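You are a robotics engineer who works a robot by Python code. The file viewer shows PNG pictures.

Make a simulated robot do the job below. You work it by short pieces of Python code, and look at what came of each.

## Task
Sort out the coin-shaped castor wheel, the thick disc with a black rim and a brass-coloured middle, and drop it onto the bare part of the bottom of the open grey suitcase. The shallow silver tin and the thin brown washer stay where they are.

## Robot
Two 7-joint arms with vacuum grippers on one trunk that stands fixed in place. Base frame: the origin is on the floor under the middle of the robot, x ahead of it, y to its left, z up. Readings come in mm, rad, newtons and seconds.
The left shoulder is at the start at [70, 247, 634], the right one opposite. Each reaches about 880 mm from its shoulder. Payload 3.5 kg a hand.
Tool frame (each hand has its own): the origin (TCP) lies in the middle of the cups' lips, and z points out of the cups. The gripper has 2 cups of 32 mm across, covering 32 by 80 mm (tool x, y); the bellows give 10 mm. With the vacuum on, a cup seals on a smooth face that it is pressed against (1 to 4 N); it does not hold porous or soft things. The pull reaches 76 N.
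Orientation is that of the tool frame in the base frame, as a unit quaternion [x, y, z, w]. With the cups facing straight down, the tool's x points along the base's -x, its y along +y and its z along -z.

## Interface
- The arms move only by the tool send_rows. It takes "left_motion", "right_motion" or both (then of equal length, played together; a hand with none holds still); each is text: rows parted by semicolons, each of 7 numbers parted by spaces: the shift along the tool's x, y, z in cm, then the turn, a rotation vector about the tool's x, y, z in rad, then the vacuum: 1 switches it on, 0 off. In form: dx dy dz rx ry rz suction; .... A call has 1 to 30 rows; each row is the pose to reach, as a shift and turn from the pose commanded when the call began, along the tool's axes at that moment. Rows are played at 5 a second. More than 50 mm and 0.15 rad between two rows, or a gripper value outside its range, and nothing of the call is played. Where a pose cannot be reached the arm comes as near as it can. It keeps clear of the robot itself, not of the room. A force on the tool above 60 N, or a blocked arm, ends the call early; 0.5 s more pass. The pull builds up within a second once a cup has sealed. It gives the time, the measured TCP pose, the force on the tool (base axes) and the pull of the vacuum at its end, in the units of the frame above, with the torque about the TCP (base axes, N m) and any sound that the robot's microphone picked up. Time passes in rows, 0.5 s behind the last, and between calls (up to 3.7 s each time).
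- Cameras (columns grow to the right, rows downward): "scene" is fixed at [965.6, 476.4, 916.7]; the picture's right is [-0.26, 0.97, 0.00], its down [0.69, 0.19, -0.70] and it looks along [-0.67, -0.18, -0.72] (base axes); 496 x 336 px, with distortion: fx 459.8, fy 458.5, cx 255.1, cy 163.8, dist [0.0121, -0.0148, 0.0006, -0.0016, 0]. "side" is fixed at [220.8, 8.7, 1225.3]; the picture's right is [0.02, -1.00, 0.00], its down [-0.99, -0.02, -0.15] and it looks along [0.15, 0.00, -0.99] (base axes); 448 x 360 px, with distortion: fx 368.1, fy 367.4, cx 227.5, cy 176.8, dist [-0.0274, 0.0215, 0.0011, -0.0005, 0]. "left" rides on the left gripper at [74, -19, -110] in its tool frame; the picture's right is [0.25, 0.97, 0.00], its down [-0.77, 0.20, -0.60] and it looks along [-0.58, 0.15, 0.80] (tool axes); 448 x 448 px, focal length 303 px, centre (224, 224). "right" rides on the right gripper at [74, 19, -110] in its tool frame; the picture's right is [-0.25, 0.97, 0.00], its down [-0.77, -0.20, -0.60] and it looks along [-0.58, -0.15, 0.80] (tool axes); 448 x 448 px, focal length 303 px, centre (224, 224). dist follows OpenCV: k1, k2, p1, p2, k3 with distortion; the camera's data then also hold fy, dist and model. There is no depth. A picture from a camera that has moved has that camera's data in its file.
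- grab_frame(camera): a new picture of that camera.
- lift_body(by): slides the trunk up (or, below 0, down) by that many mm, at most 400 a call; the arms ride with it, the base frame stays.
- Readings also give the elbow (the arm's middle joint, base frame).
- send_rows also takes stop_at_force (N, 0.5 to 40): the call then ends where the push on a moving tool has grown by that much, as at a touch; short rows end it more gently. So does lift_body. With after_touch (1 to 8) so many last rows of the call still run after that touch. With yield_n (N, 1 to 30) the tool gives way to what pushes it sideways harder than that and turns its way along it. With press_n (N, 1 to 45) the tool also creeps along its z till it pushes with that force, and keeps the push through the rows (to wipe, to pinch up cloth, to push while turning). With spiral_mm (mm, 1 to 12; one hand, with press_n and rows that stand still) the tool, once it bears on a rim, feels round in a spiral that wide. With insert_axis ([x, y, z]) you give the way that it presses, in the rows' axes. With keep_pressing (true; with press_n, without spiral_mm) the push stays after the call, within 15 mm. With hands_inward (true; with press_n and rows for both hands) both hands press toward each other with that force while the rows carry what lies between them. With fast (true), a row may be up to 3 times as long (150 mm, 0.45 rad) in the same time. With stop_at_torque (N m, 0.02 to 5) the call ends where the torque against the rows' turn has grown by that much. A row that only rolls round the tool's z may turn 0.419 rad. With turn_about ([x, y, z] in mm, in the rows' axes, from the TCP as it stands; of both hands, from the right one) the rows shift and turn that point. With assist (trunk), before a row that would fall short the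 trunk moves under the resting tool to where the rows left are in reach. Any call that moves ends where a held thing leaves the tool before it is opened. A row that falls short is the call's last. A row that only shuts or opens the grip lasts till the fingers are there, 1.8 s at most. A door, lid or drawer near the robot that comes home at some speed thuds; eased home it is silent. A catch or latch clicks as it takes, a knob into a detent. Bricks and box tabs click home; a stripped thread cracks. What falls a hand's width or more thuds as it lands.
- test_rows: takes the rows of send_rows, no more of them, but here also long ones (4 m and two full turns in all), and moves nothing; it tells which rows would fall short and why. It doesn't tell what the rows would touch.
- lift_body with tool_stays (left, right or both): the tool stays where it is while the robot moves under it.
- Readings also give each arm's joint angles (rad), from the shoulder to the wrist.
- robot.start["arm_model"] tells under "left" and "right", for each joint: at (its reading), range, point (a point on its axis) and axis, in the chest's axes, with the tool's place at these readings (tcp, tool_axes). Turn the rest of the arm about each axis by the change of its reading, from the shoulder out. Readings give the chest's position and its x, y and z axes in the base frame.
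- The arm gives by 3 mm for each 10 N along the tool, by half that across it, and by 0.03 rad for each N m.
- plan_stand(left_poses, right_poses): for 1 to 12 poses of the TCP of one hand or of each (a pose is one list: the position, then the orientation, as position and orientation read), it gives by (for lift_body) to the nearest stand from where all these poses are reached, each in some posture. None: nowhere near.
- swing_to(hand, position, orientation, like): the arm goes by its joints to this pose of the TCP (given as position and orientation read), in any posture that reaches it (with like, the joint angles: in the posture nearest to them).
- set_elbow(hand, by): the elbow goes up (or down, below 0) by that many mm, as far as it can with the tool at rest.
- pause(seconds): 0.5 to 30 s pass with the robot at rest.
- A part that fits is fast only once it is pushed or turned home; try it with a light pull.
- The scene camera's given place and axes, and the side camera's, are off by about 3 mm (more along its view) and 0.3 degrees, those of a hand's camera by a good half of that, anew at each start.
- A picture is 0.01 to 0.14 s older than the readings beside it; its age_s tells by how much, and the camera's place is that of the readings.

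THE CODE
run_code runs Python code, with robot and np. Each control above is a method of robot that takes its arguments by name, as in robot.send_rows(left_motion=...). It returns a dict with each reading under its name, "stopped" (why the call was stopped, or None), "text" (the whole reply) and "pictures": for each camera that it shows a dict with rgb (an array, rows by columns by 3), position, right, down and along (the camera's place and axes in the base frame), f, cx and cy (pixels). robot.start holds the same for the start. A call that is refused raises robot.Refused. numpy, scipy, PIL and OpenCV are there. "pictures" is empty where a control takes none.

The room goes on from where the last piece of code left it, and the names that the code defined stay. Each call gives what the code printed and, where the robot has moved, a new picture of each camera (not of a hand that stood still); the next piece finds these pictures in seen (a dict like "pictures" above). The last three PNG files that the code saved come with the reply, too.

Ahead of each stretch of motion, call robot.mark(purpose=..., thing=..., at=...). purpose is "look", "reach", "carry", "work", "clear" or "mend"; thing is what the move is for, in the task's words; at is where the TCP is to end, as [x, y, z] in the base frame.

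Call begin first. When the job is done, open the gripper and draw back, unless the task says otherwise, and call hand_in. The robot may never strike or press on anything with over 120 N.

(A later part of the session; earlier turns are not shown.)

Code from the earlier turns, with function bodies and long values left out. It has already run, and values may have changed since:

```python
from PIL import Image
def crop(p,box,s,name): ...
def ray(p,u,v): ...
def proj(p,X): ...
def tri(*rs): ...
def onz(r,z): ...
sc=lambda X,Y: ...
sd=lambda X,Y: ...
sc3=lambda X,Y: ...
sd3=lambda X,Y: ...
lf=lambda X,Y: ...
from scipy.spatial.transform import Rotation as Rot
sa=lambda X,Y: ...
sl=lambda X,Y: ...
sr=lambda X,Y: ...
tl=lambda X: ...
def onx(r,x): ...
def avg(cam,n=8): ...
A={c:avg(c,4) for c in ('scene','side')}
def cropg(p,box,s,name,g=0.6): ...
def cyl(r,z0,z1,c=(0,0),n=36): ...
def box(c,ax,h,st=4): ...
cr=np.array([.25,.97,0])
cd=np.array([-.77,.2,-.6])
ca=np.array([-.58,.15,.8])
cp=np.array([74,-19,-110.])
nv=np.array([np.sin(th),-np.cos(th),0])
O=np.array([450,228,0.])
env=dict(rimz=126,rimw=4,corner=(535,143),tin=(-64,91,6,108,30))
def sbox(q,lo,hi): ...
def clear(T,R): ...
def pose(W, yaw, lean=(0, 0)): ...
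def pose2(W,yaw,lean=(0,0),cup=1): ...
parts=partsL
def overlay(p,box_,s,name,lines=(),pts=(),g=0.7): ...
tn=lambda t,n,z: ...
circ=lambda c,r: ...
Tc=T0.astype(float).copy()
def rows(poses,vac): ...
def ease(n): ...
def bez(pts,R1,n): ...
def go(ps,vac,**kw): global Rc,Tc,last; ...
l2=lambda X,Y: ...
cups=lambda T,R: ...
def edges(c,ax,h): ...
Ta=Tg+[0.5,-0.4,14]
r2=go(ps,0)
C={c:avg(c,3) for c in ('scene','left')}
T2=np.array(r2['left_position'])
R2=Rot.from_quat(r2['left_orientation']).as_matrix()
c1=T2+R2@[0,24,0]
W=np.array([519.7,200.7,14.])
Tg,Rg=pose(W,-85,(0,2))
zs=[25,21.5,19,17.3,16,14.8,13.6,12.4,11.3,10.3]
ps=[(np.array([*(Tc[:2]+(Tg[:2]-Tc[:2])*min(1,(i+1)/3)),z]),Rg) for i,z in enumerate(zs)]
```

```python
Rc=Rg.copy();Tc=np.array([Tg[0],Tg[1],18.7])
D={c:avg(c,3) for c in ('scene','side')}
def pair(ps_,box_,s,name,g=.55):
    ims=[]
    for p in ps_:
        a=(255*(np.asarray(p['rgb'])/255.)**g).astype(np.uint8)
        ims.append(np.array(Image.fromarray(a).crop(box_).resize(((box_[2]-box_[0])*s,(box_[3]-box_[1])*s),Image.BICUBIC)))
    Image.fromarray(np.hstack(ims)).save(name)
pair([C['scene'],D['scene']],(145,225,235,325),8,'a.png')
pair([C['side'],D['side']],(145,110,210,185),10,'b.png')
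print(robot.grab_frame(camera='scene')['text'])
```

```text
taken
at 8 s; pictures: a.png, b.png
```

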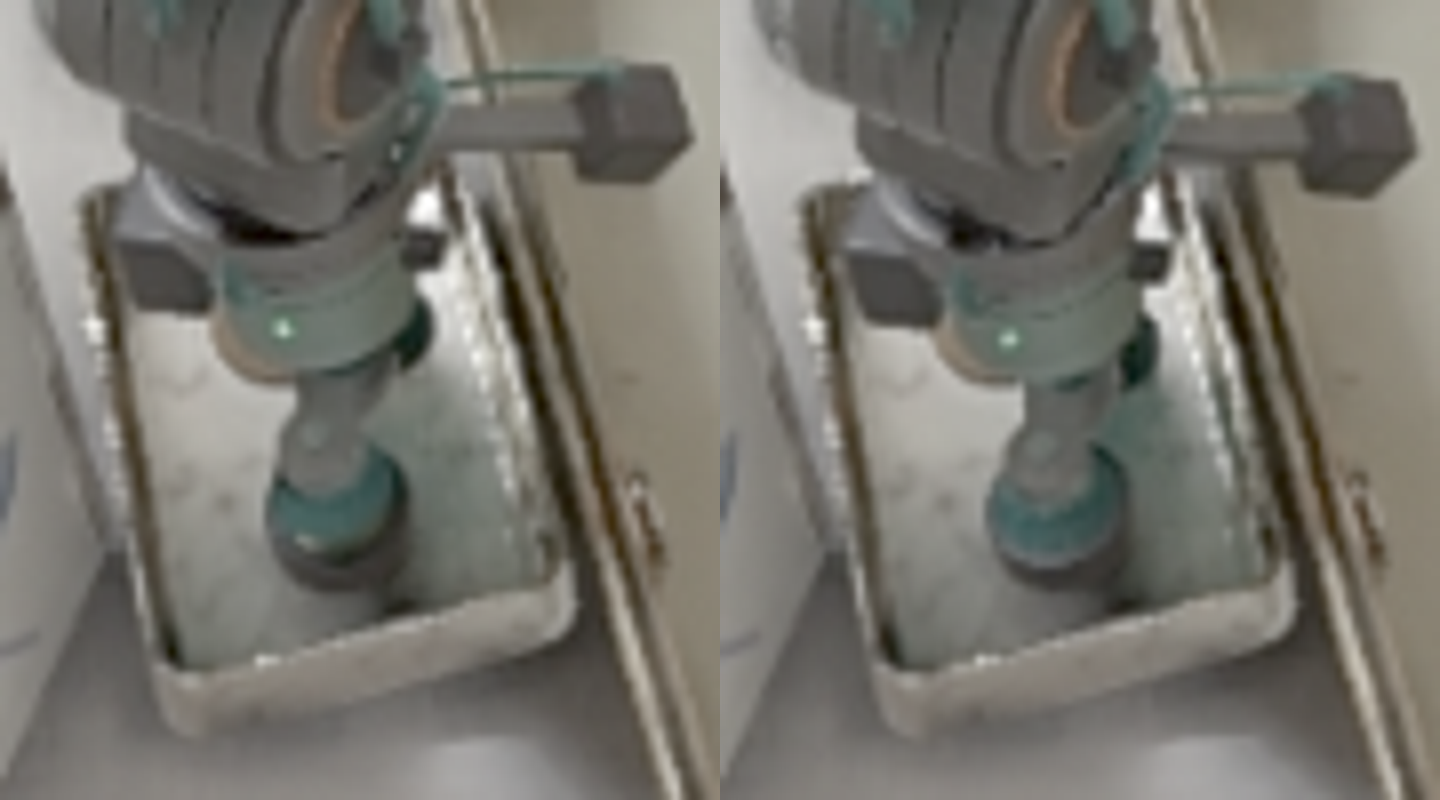

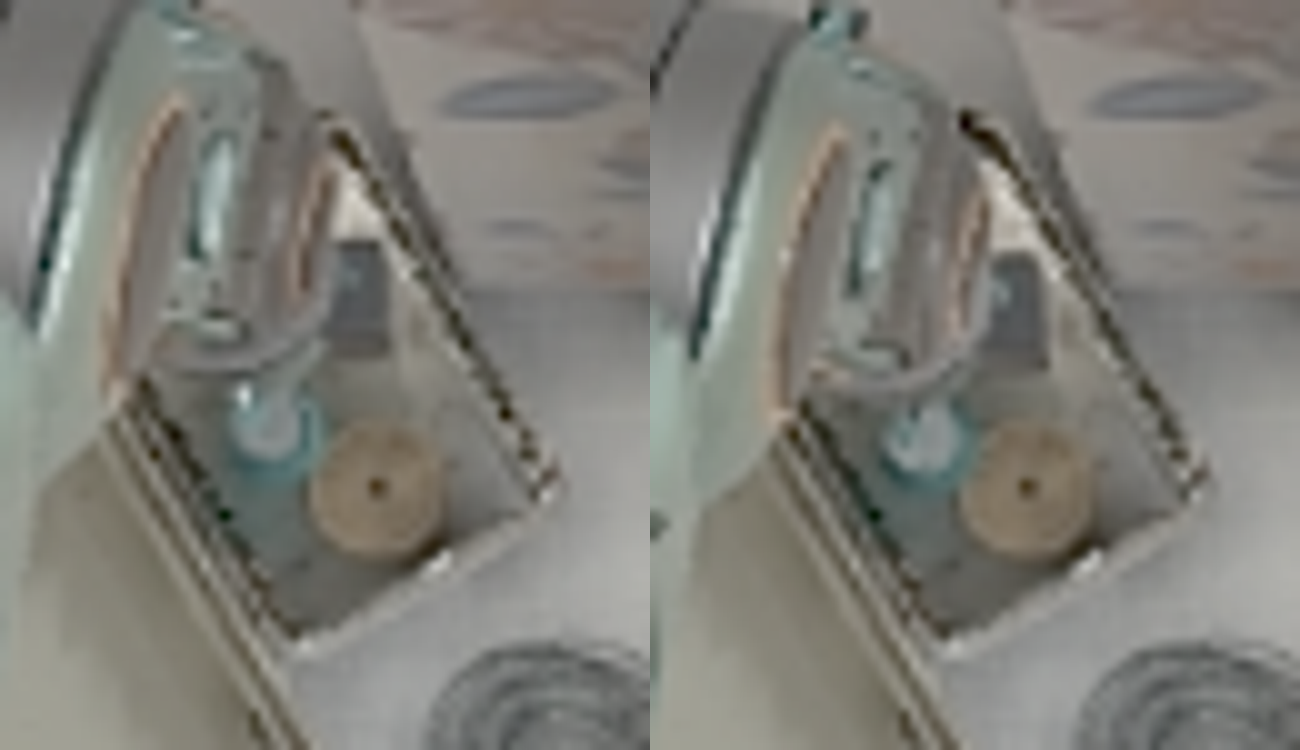

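```python
Tu=np.array([488,204,180.])
ps=bez([Tc+[0,0,90],Tc+[0,0,140],Tu],Rg,11)
print(min(min(clear(*p).values()) for p in ps))
robot.mark(purpose='carry',thing='castor wheel',at=Tu.tolist())
r4=go(ps,1)
Ee={c:avg(c,3) for c in ('scene','left','side')}
cropg(Ee['left'],(100,60,360,290),4,'a.png')
cropg(Ee['scene'],(120,170,260,330),6,'b.png')
```

```text
11.632207156949436
clock: 10.4
left_position: [488.8, 202.8, 181.0]
left_orientation: [0.677, 0.736, 0.005, -0.015]
left_contact_force: [0.9, 0.1, -0.6]
left_ft_torque: [0.06, -0.87, 0.0]
left_pull: 38.0
left_joint angles: [1.836, -0.213, -0.089, 1.717, -0.119, -0.133, -1.292]
left_elbow: [417.8, 174.5, 695.5]
right_position: [565.8, -373.1, 437.7]
right_orientation: [0.0, 1.0, 0.0, 0.0]
right_contact_force: [-0.1, 0.7, -0.2]
right_ft_torque: [-0.01, -0.02, 0.02]
right_pull: 0.0
right_joint angles: [2.363, 0.414, 0.173, 1.641, 0.531, -0.651, -0.513]
right_elbow: [319.7, -383.5, 845.9]
left joints allow a turn about the tool's z of: [1.745, -4.887]
trunk travel left (down, up): [-129.0, 711.0]
chest position: [-0.1, -0.6, 633.5]
chest axes: [[1.0, 0.0, -0.0001], [0.0, 1.0, 0.0001], [0.0001, -0.0001, 1.0]]
at 10 s; pictures: scene, left, side, a.png, b.png
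```

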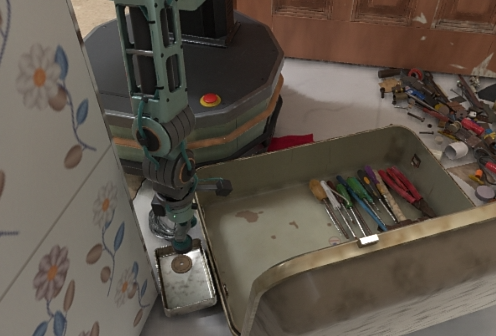

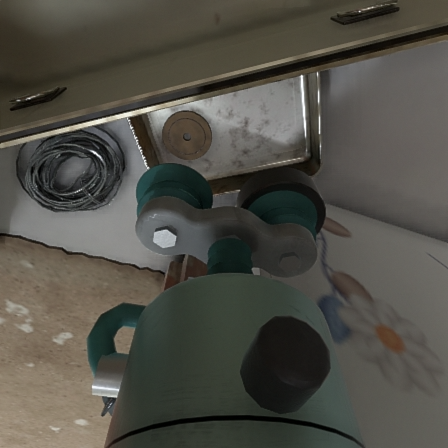

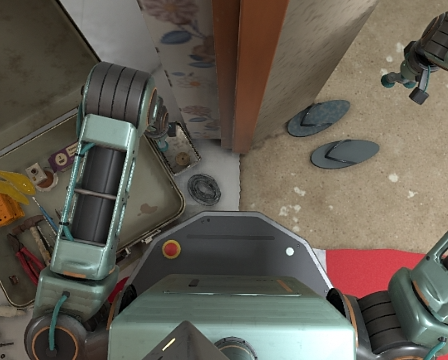

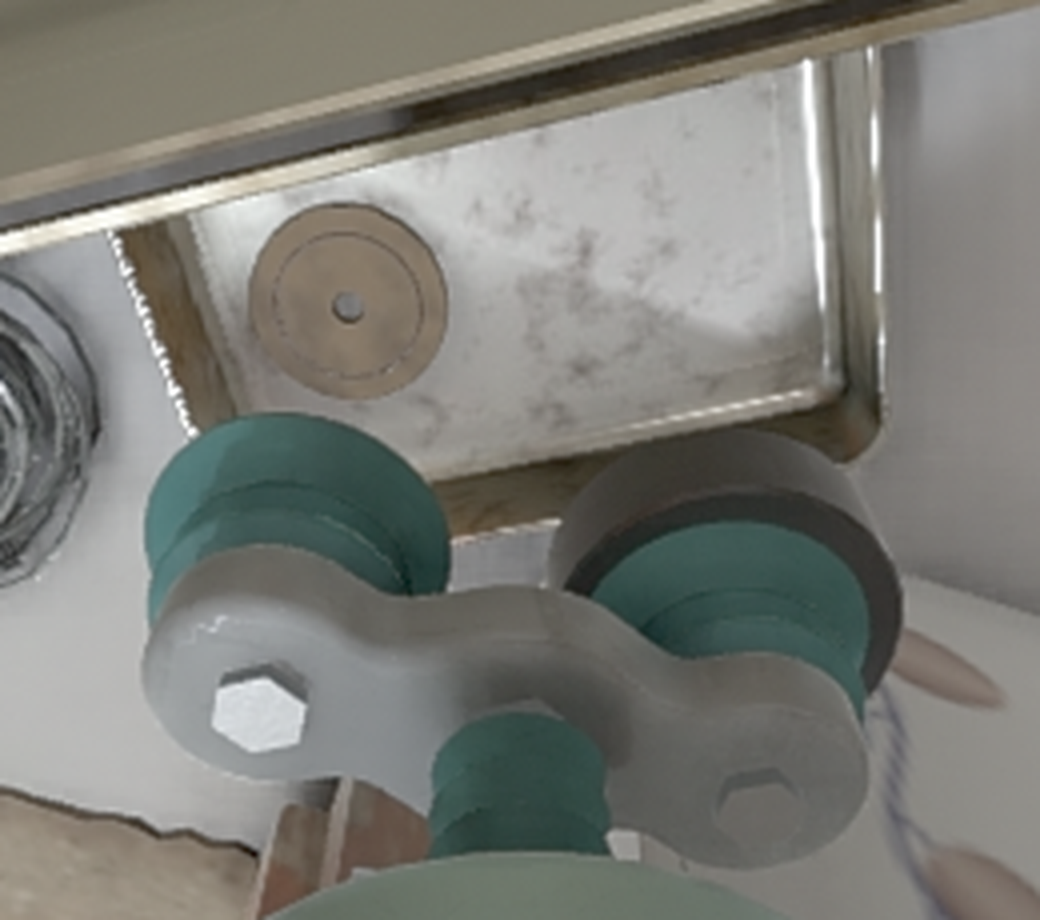

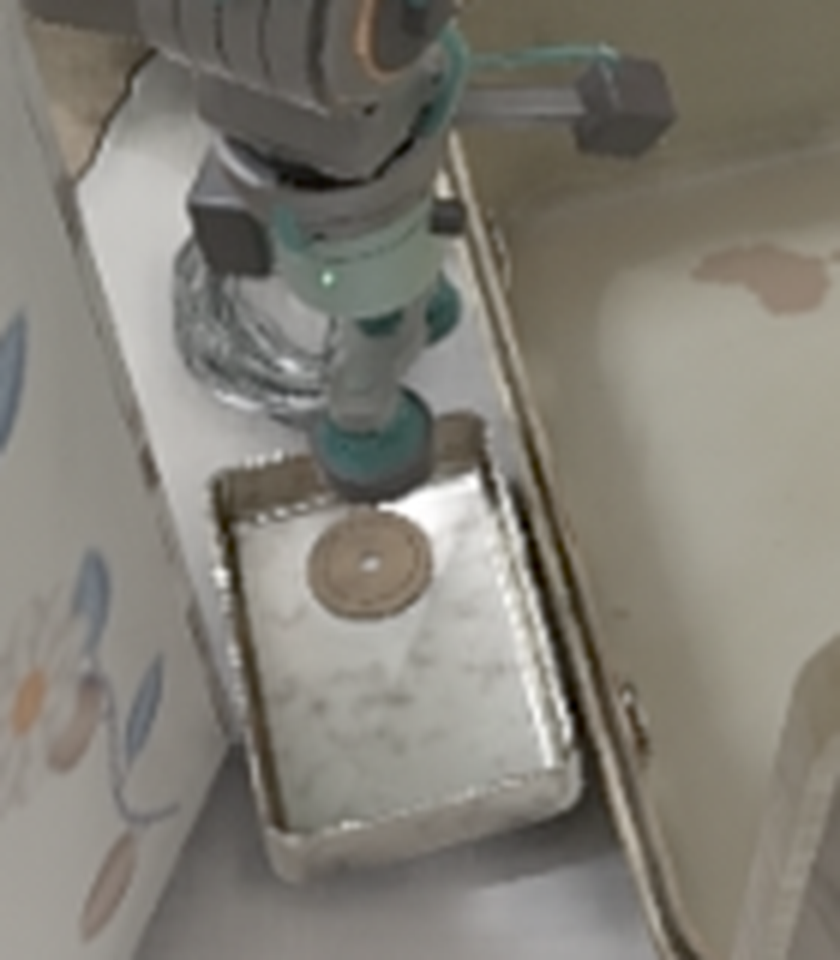

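```python
parts['wheel']=cyl(21,18,0,(0,24))
Td,Rd=pose((365,350,33),-85,(0,0))
ps=bez([(410,282,200),Td+[0,0,175],Td],Rd,15)
print(Td,[round(float(min(clear(*p).values()))) for p in ps])
print(robot.test_rows(left_motion=rows(ps,1))['text'])
assert min(min(clear(*p).values()) for p in ps)>20
robot.mark(purpose='carry',thing='castor wheel',at=Td.round(1).tolist())
r5=go(ps,1)
F={c:avg(c,3) for c in ('scene','left','side')}
cropg(F['left'],(0,0,448,448),2,'a.png')
cropg(F['scene'],(200,150,360,300),6,'b.png')
```

```text
[341.09132725 347.90826217  33.        ] [26, 38, 44, 46, 47, 55, 67, 81, 94, 106, 109, 106, 107, 107, 107]
every row is in reach
clock: 13.8
left_position: [338.7, 346.6, 31.8]
left_orientation: [0.675, 0.738, 0.001, -0.002]
left_contact_force: [-0.8, 0.3, -0.7]
left_ft_torque: [0.12, -0.81, 0.01]
left_pull: 37.6
left_joint angles: [1.398, 0.098, -0.237, 1.7, -0.26, 0.295, -1.614]
left_elbow: [413.3, 290.3, 542.2]
right_position: [565.8, -373.1, 437.7]
right_orientation: [0.0, 1.0, 0.0, 0.0]
right_contact_force: [-0.7, -0.3, -0.4]
right_ft_torque: [-0.02, -0.05, 0.02]
right_pull: 0.0
right_joint angles: [2.363, 0.414, 0.173, 1.641, 0.531, -0.651, -0.513]
right_elbow: [319.7, -383.5, 845.9]
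left joints allow a turn about the tool's z of: [1.745, -5.411]
trunk travel left (down, up): [-129.0, 711.0]
chest position: [-0.1, -0.6, 633.5]
chest axes: [[1.0, 0.0, -0.0001], [0.0, 1.0, 0.0002], [0.0001, -0.0002, 1.0]]
at 14 s; pictures: scene, left, side, a.png, b.png
```

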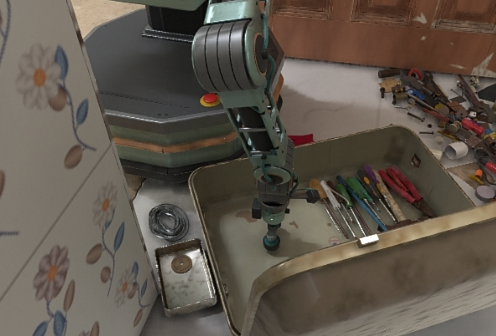

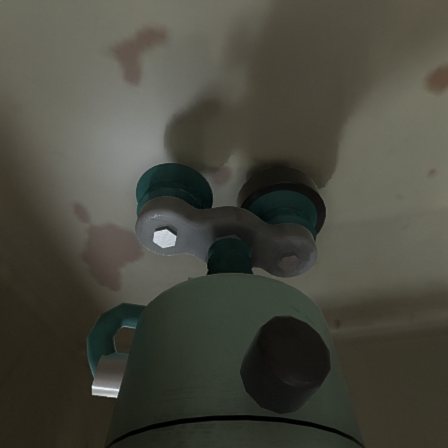

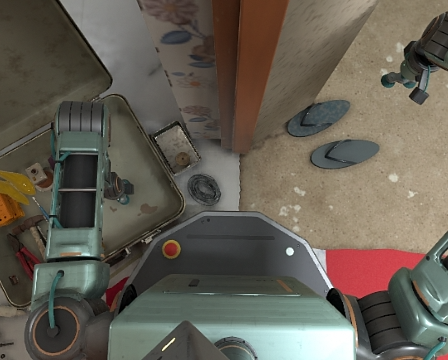

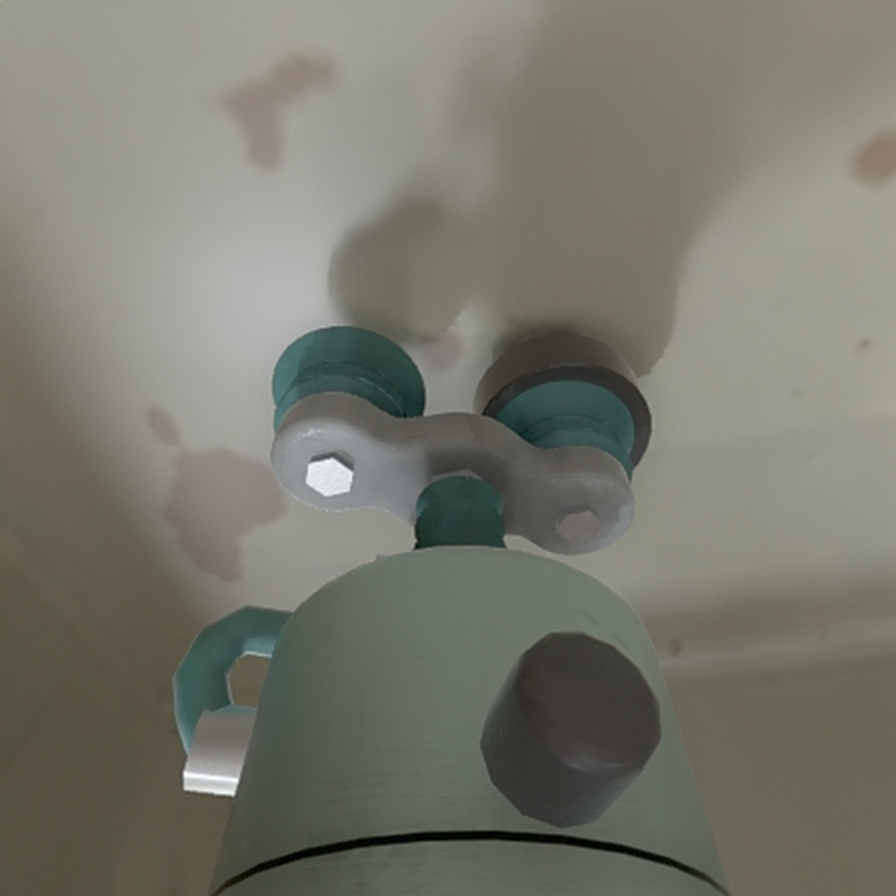

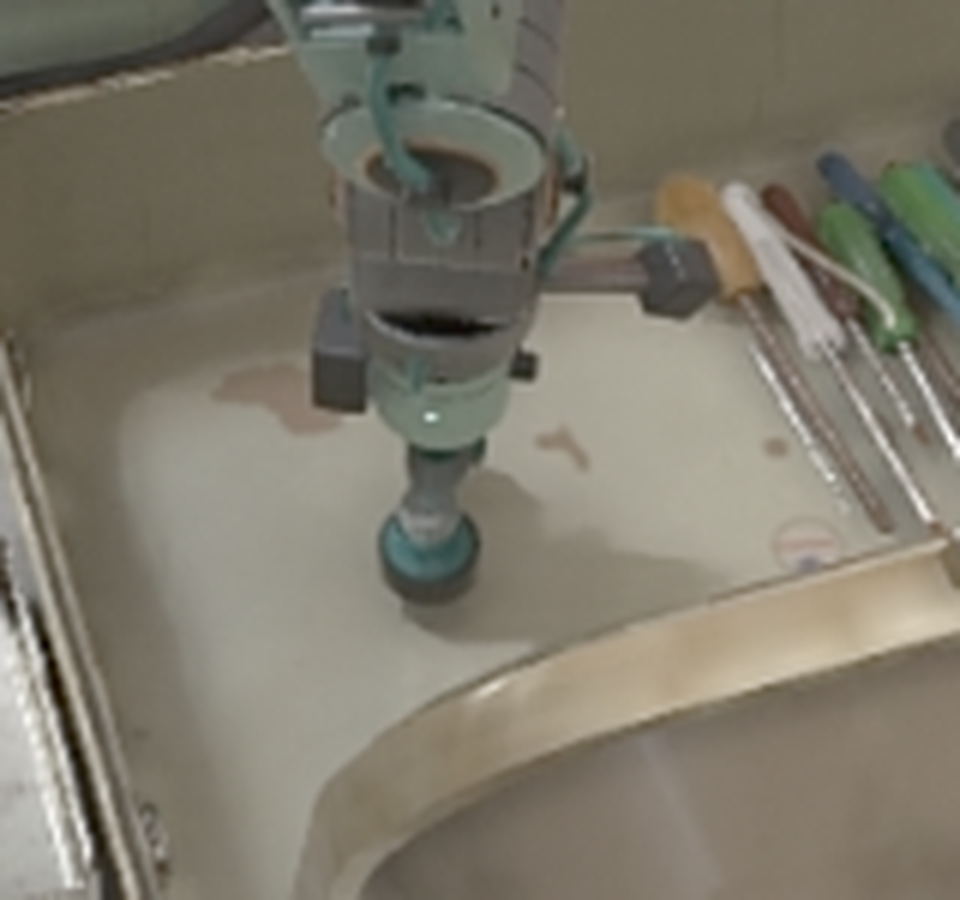

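```python
Te=np.array([335,355,290.])
robot.mark(purpose='clear',thing='castor wheel',at=Te.tolist())
r6=go([(Tc.copy(),Rc.copy())],0)
if r6['left_pull']<3:
    r7=go(bez([Tc+[0,0,130],Te],Rd,10),0)
    G={c:avg(c,3) for c in ('scene','left','side')}
    pair([A['scene'],G['scene']],(140,140,350,330),4,'a.png',.7)
    pair([A['side'],G['side']],(40,100,230,280),4,'b.png',.7)
    cropg(G['left'],(0,0,448,448),2,'c.png')
```

```text
clock: 14.6
left_position: [338.8, 346.7, 31.6]
left_orientation: [0.674, 0.738, 0.0, -0.001]
left_contact_force: [-0.4, -0.2, -0.7]
left_mean force: [0.1, -0.06, 0.0]
left_ft_torque: [0.02, -0.01, 0.0]
left_pull: 0.1
left_joint angles: [1.398, 0.099, -0.237, 1.7, -0.262, 0.298, -1.616]
left_elbow: [413.3, 290.3, 542.2]
right_position: [565.8, -373.1, 437.7]
right_orientation: [0.0, 1.0, 0.0, 0.0]
right_contact_force: [-0.6, -0.1, -0.4]
right_mean force: [-0.09, -0.04, -0.39]
right_ft_torque: [0.02, 0.01, 0.0]
right_pull: 0.0
right_joint angles: [2.363, 0.414, 0.173, 1.641, 0.531, -0.651, -0.513]
right_elbow: [319.7, -383.5, 845.9]
left joints allow a turn about the tool's z of: [1.745, -5.411]
trunk travel left (down, up): [-129.0, 711.0]
chest position: [-0.1, -0.5, 633.5]
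chest axes: [[1.0, 0.0, -0.0002], [0.0, 1.0, 0.0], [0.0002, 0.0, 1.0]]
clock: 16.9
left_position: [335.0, 354.8, 291.0]
left_orientation: [0.674, 0.738, 0.0, -0.001]
left_contact_force: [-0.9, 0.2, -0.6]
left_ft_torque: [-0.01, 0.0, -0.05]
left_pull: 0.0
left_joint angles: [2.14, 0.061, -0.442, 2.349, -0.339, 0.161, -1.836]
left_elbow: [386.2, 283.3, 801.5]
right_position: [565.8, -373.1, 437.7]
right_orientation: [0.0, 1.0, 0.0, 0.0]
right_contact_force: [-0.8, 0.2, -0.5]
right_ft_torque: [0.02, -0.03, -0.01]
right_pull: 0.1
right_joint angles: [2.363, 0.414, 0.173, 1.641, 0.531, -0.651, -0.513]
right_elbow: [322.4, -386.2, 844.4]
left joints allow a turn about the tool's z of: [1.047, -4.887]
trunk travel left (down, up): [-129.0, 711.0]
chest position: [-0.2, -0.6, 633.1]
chest axes: [[1.0, 0.0, -0.0001], [0.0, 1.0, 0.0001], [0.0001, -0.0001, 1.0]]
at 17 s; pictures: scene, left, side, a.png, b.png, c.png
```

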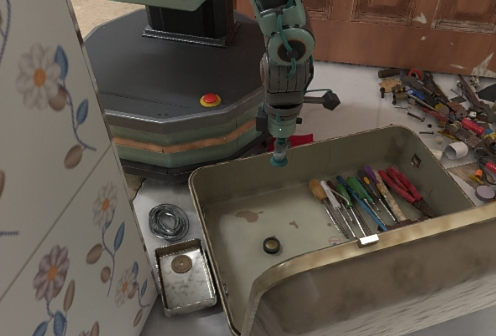

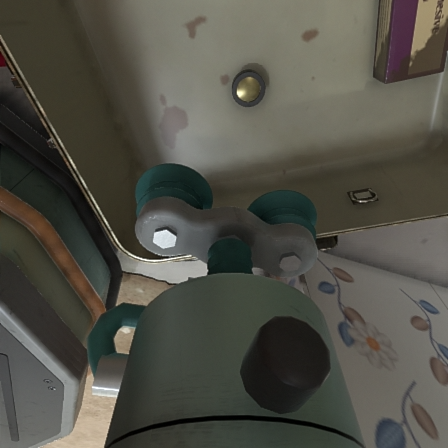

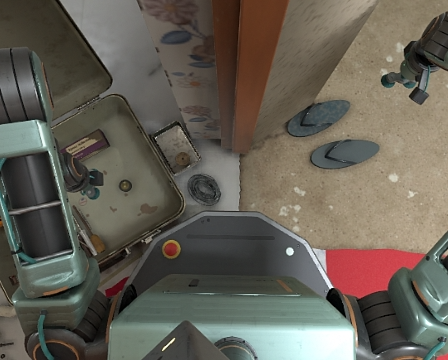

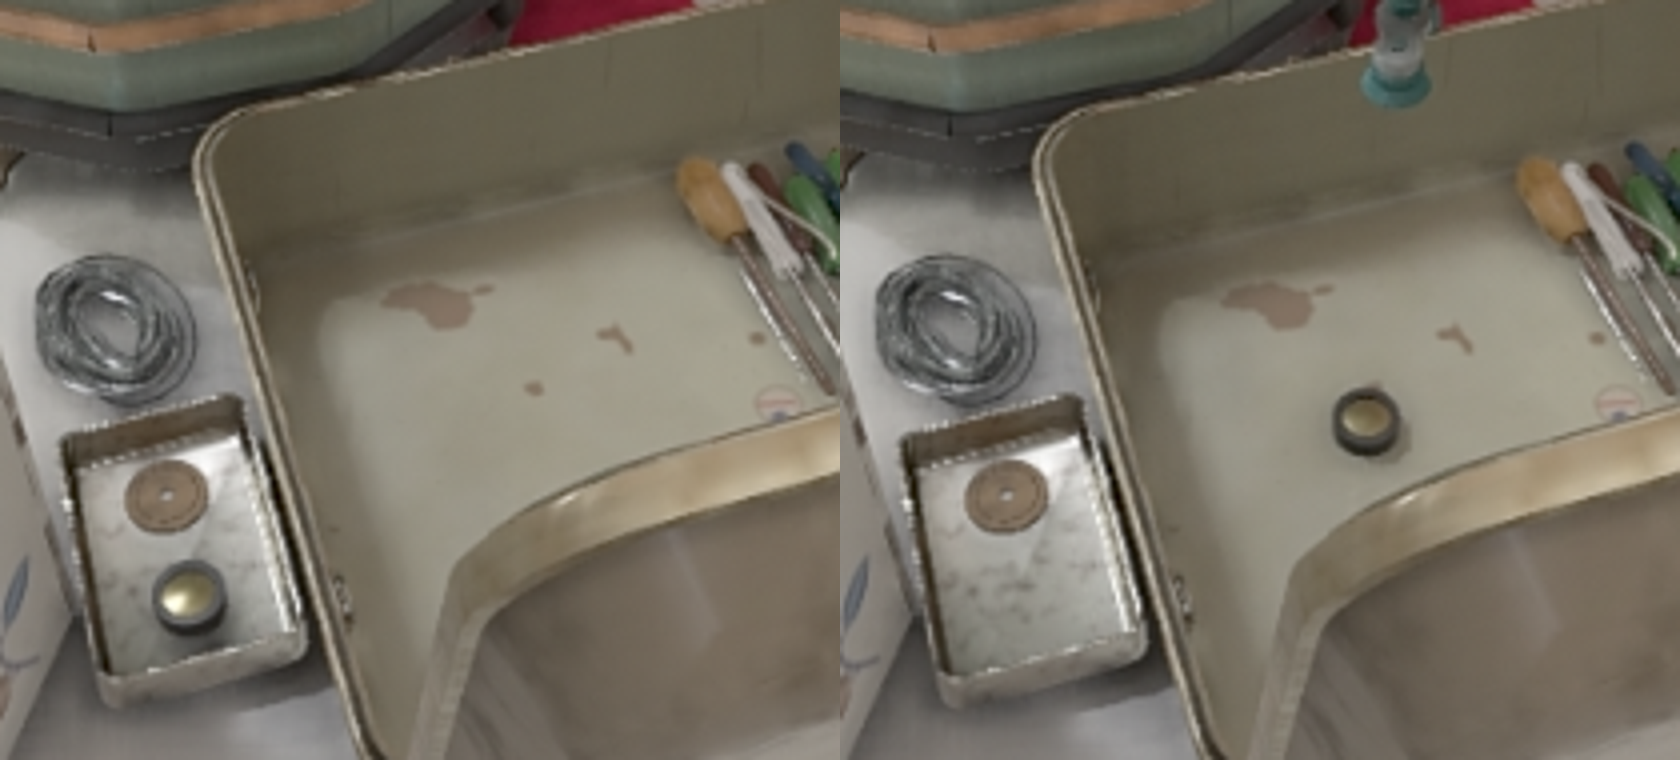

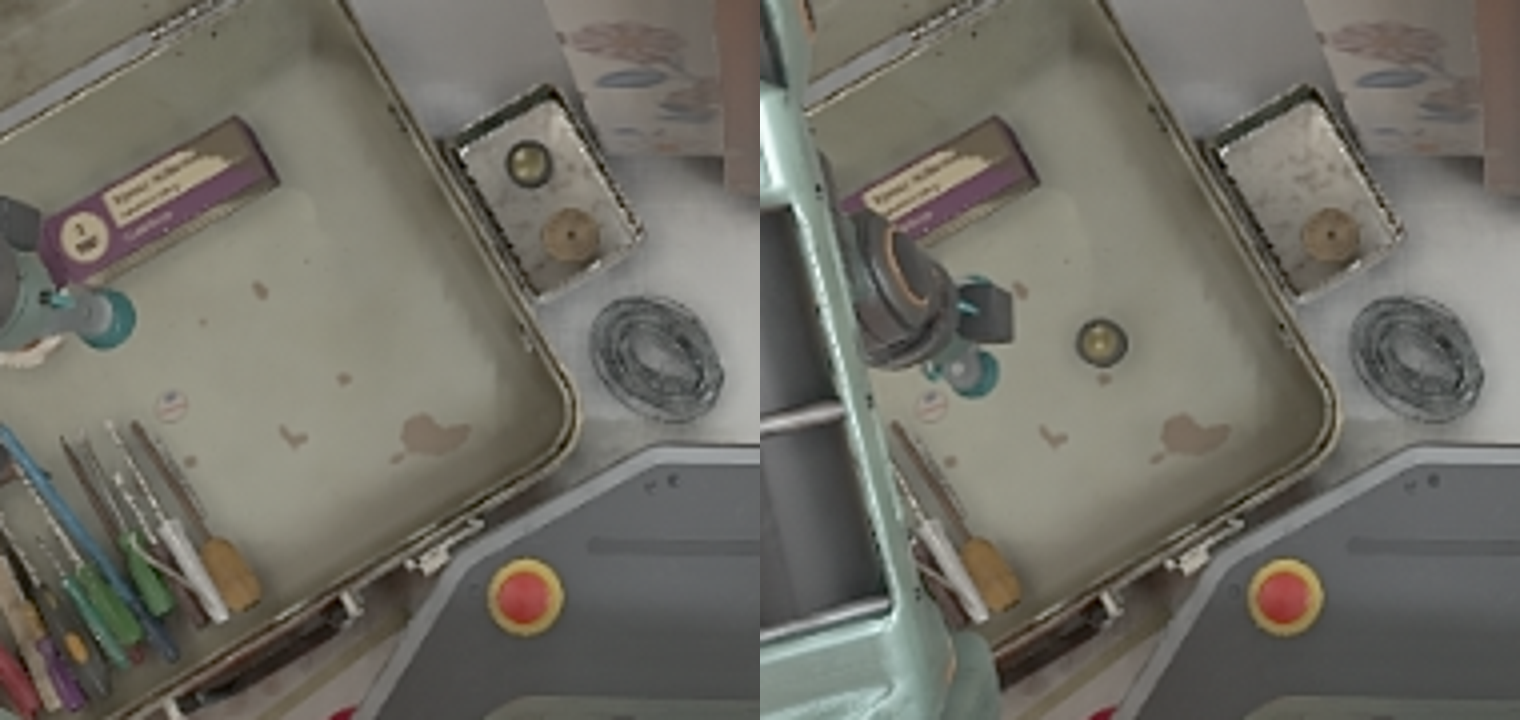

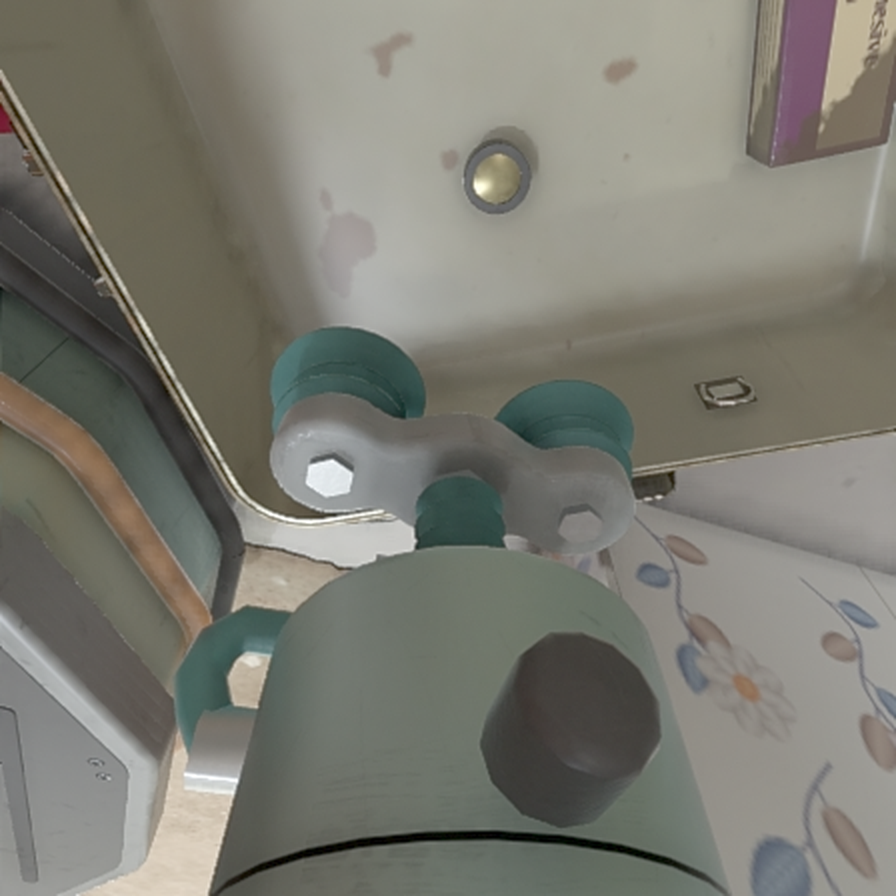

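Request:
hand_in()

```text
Handed in.
```

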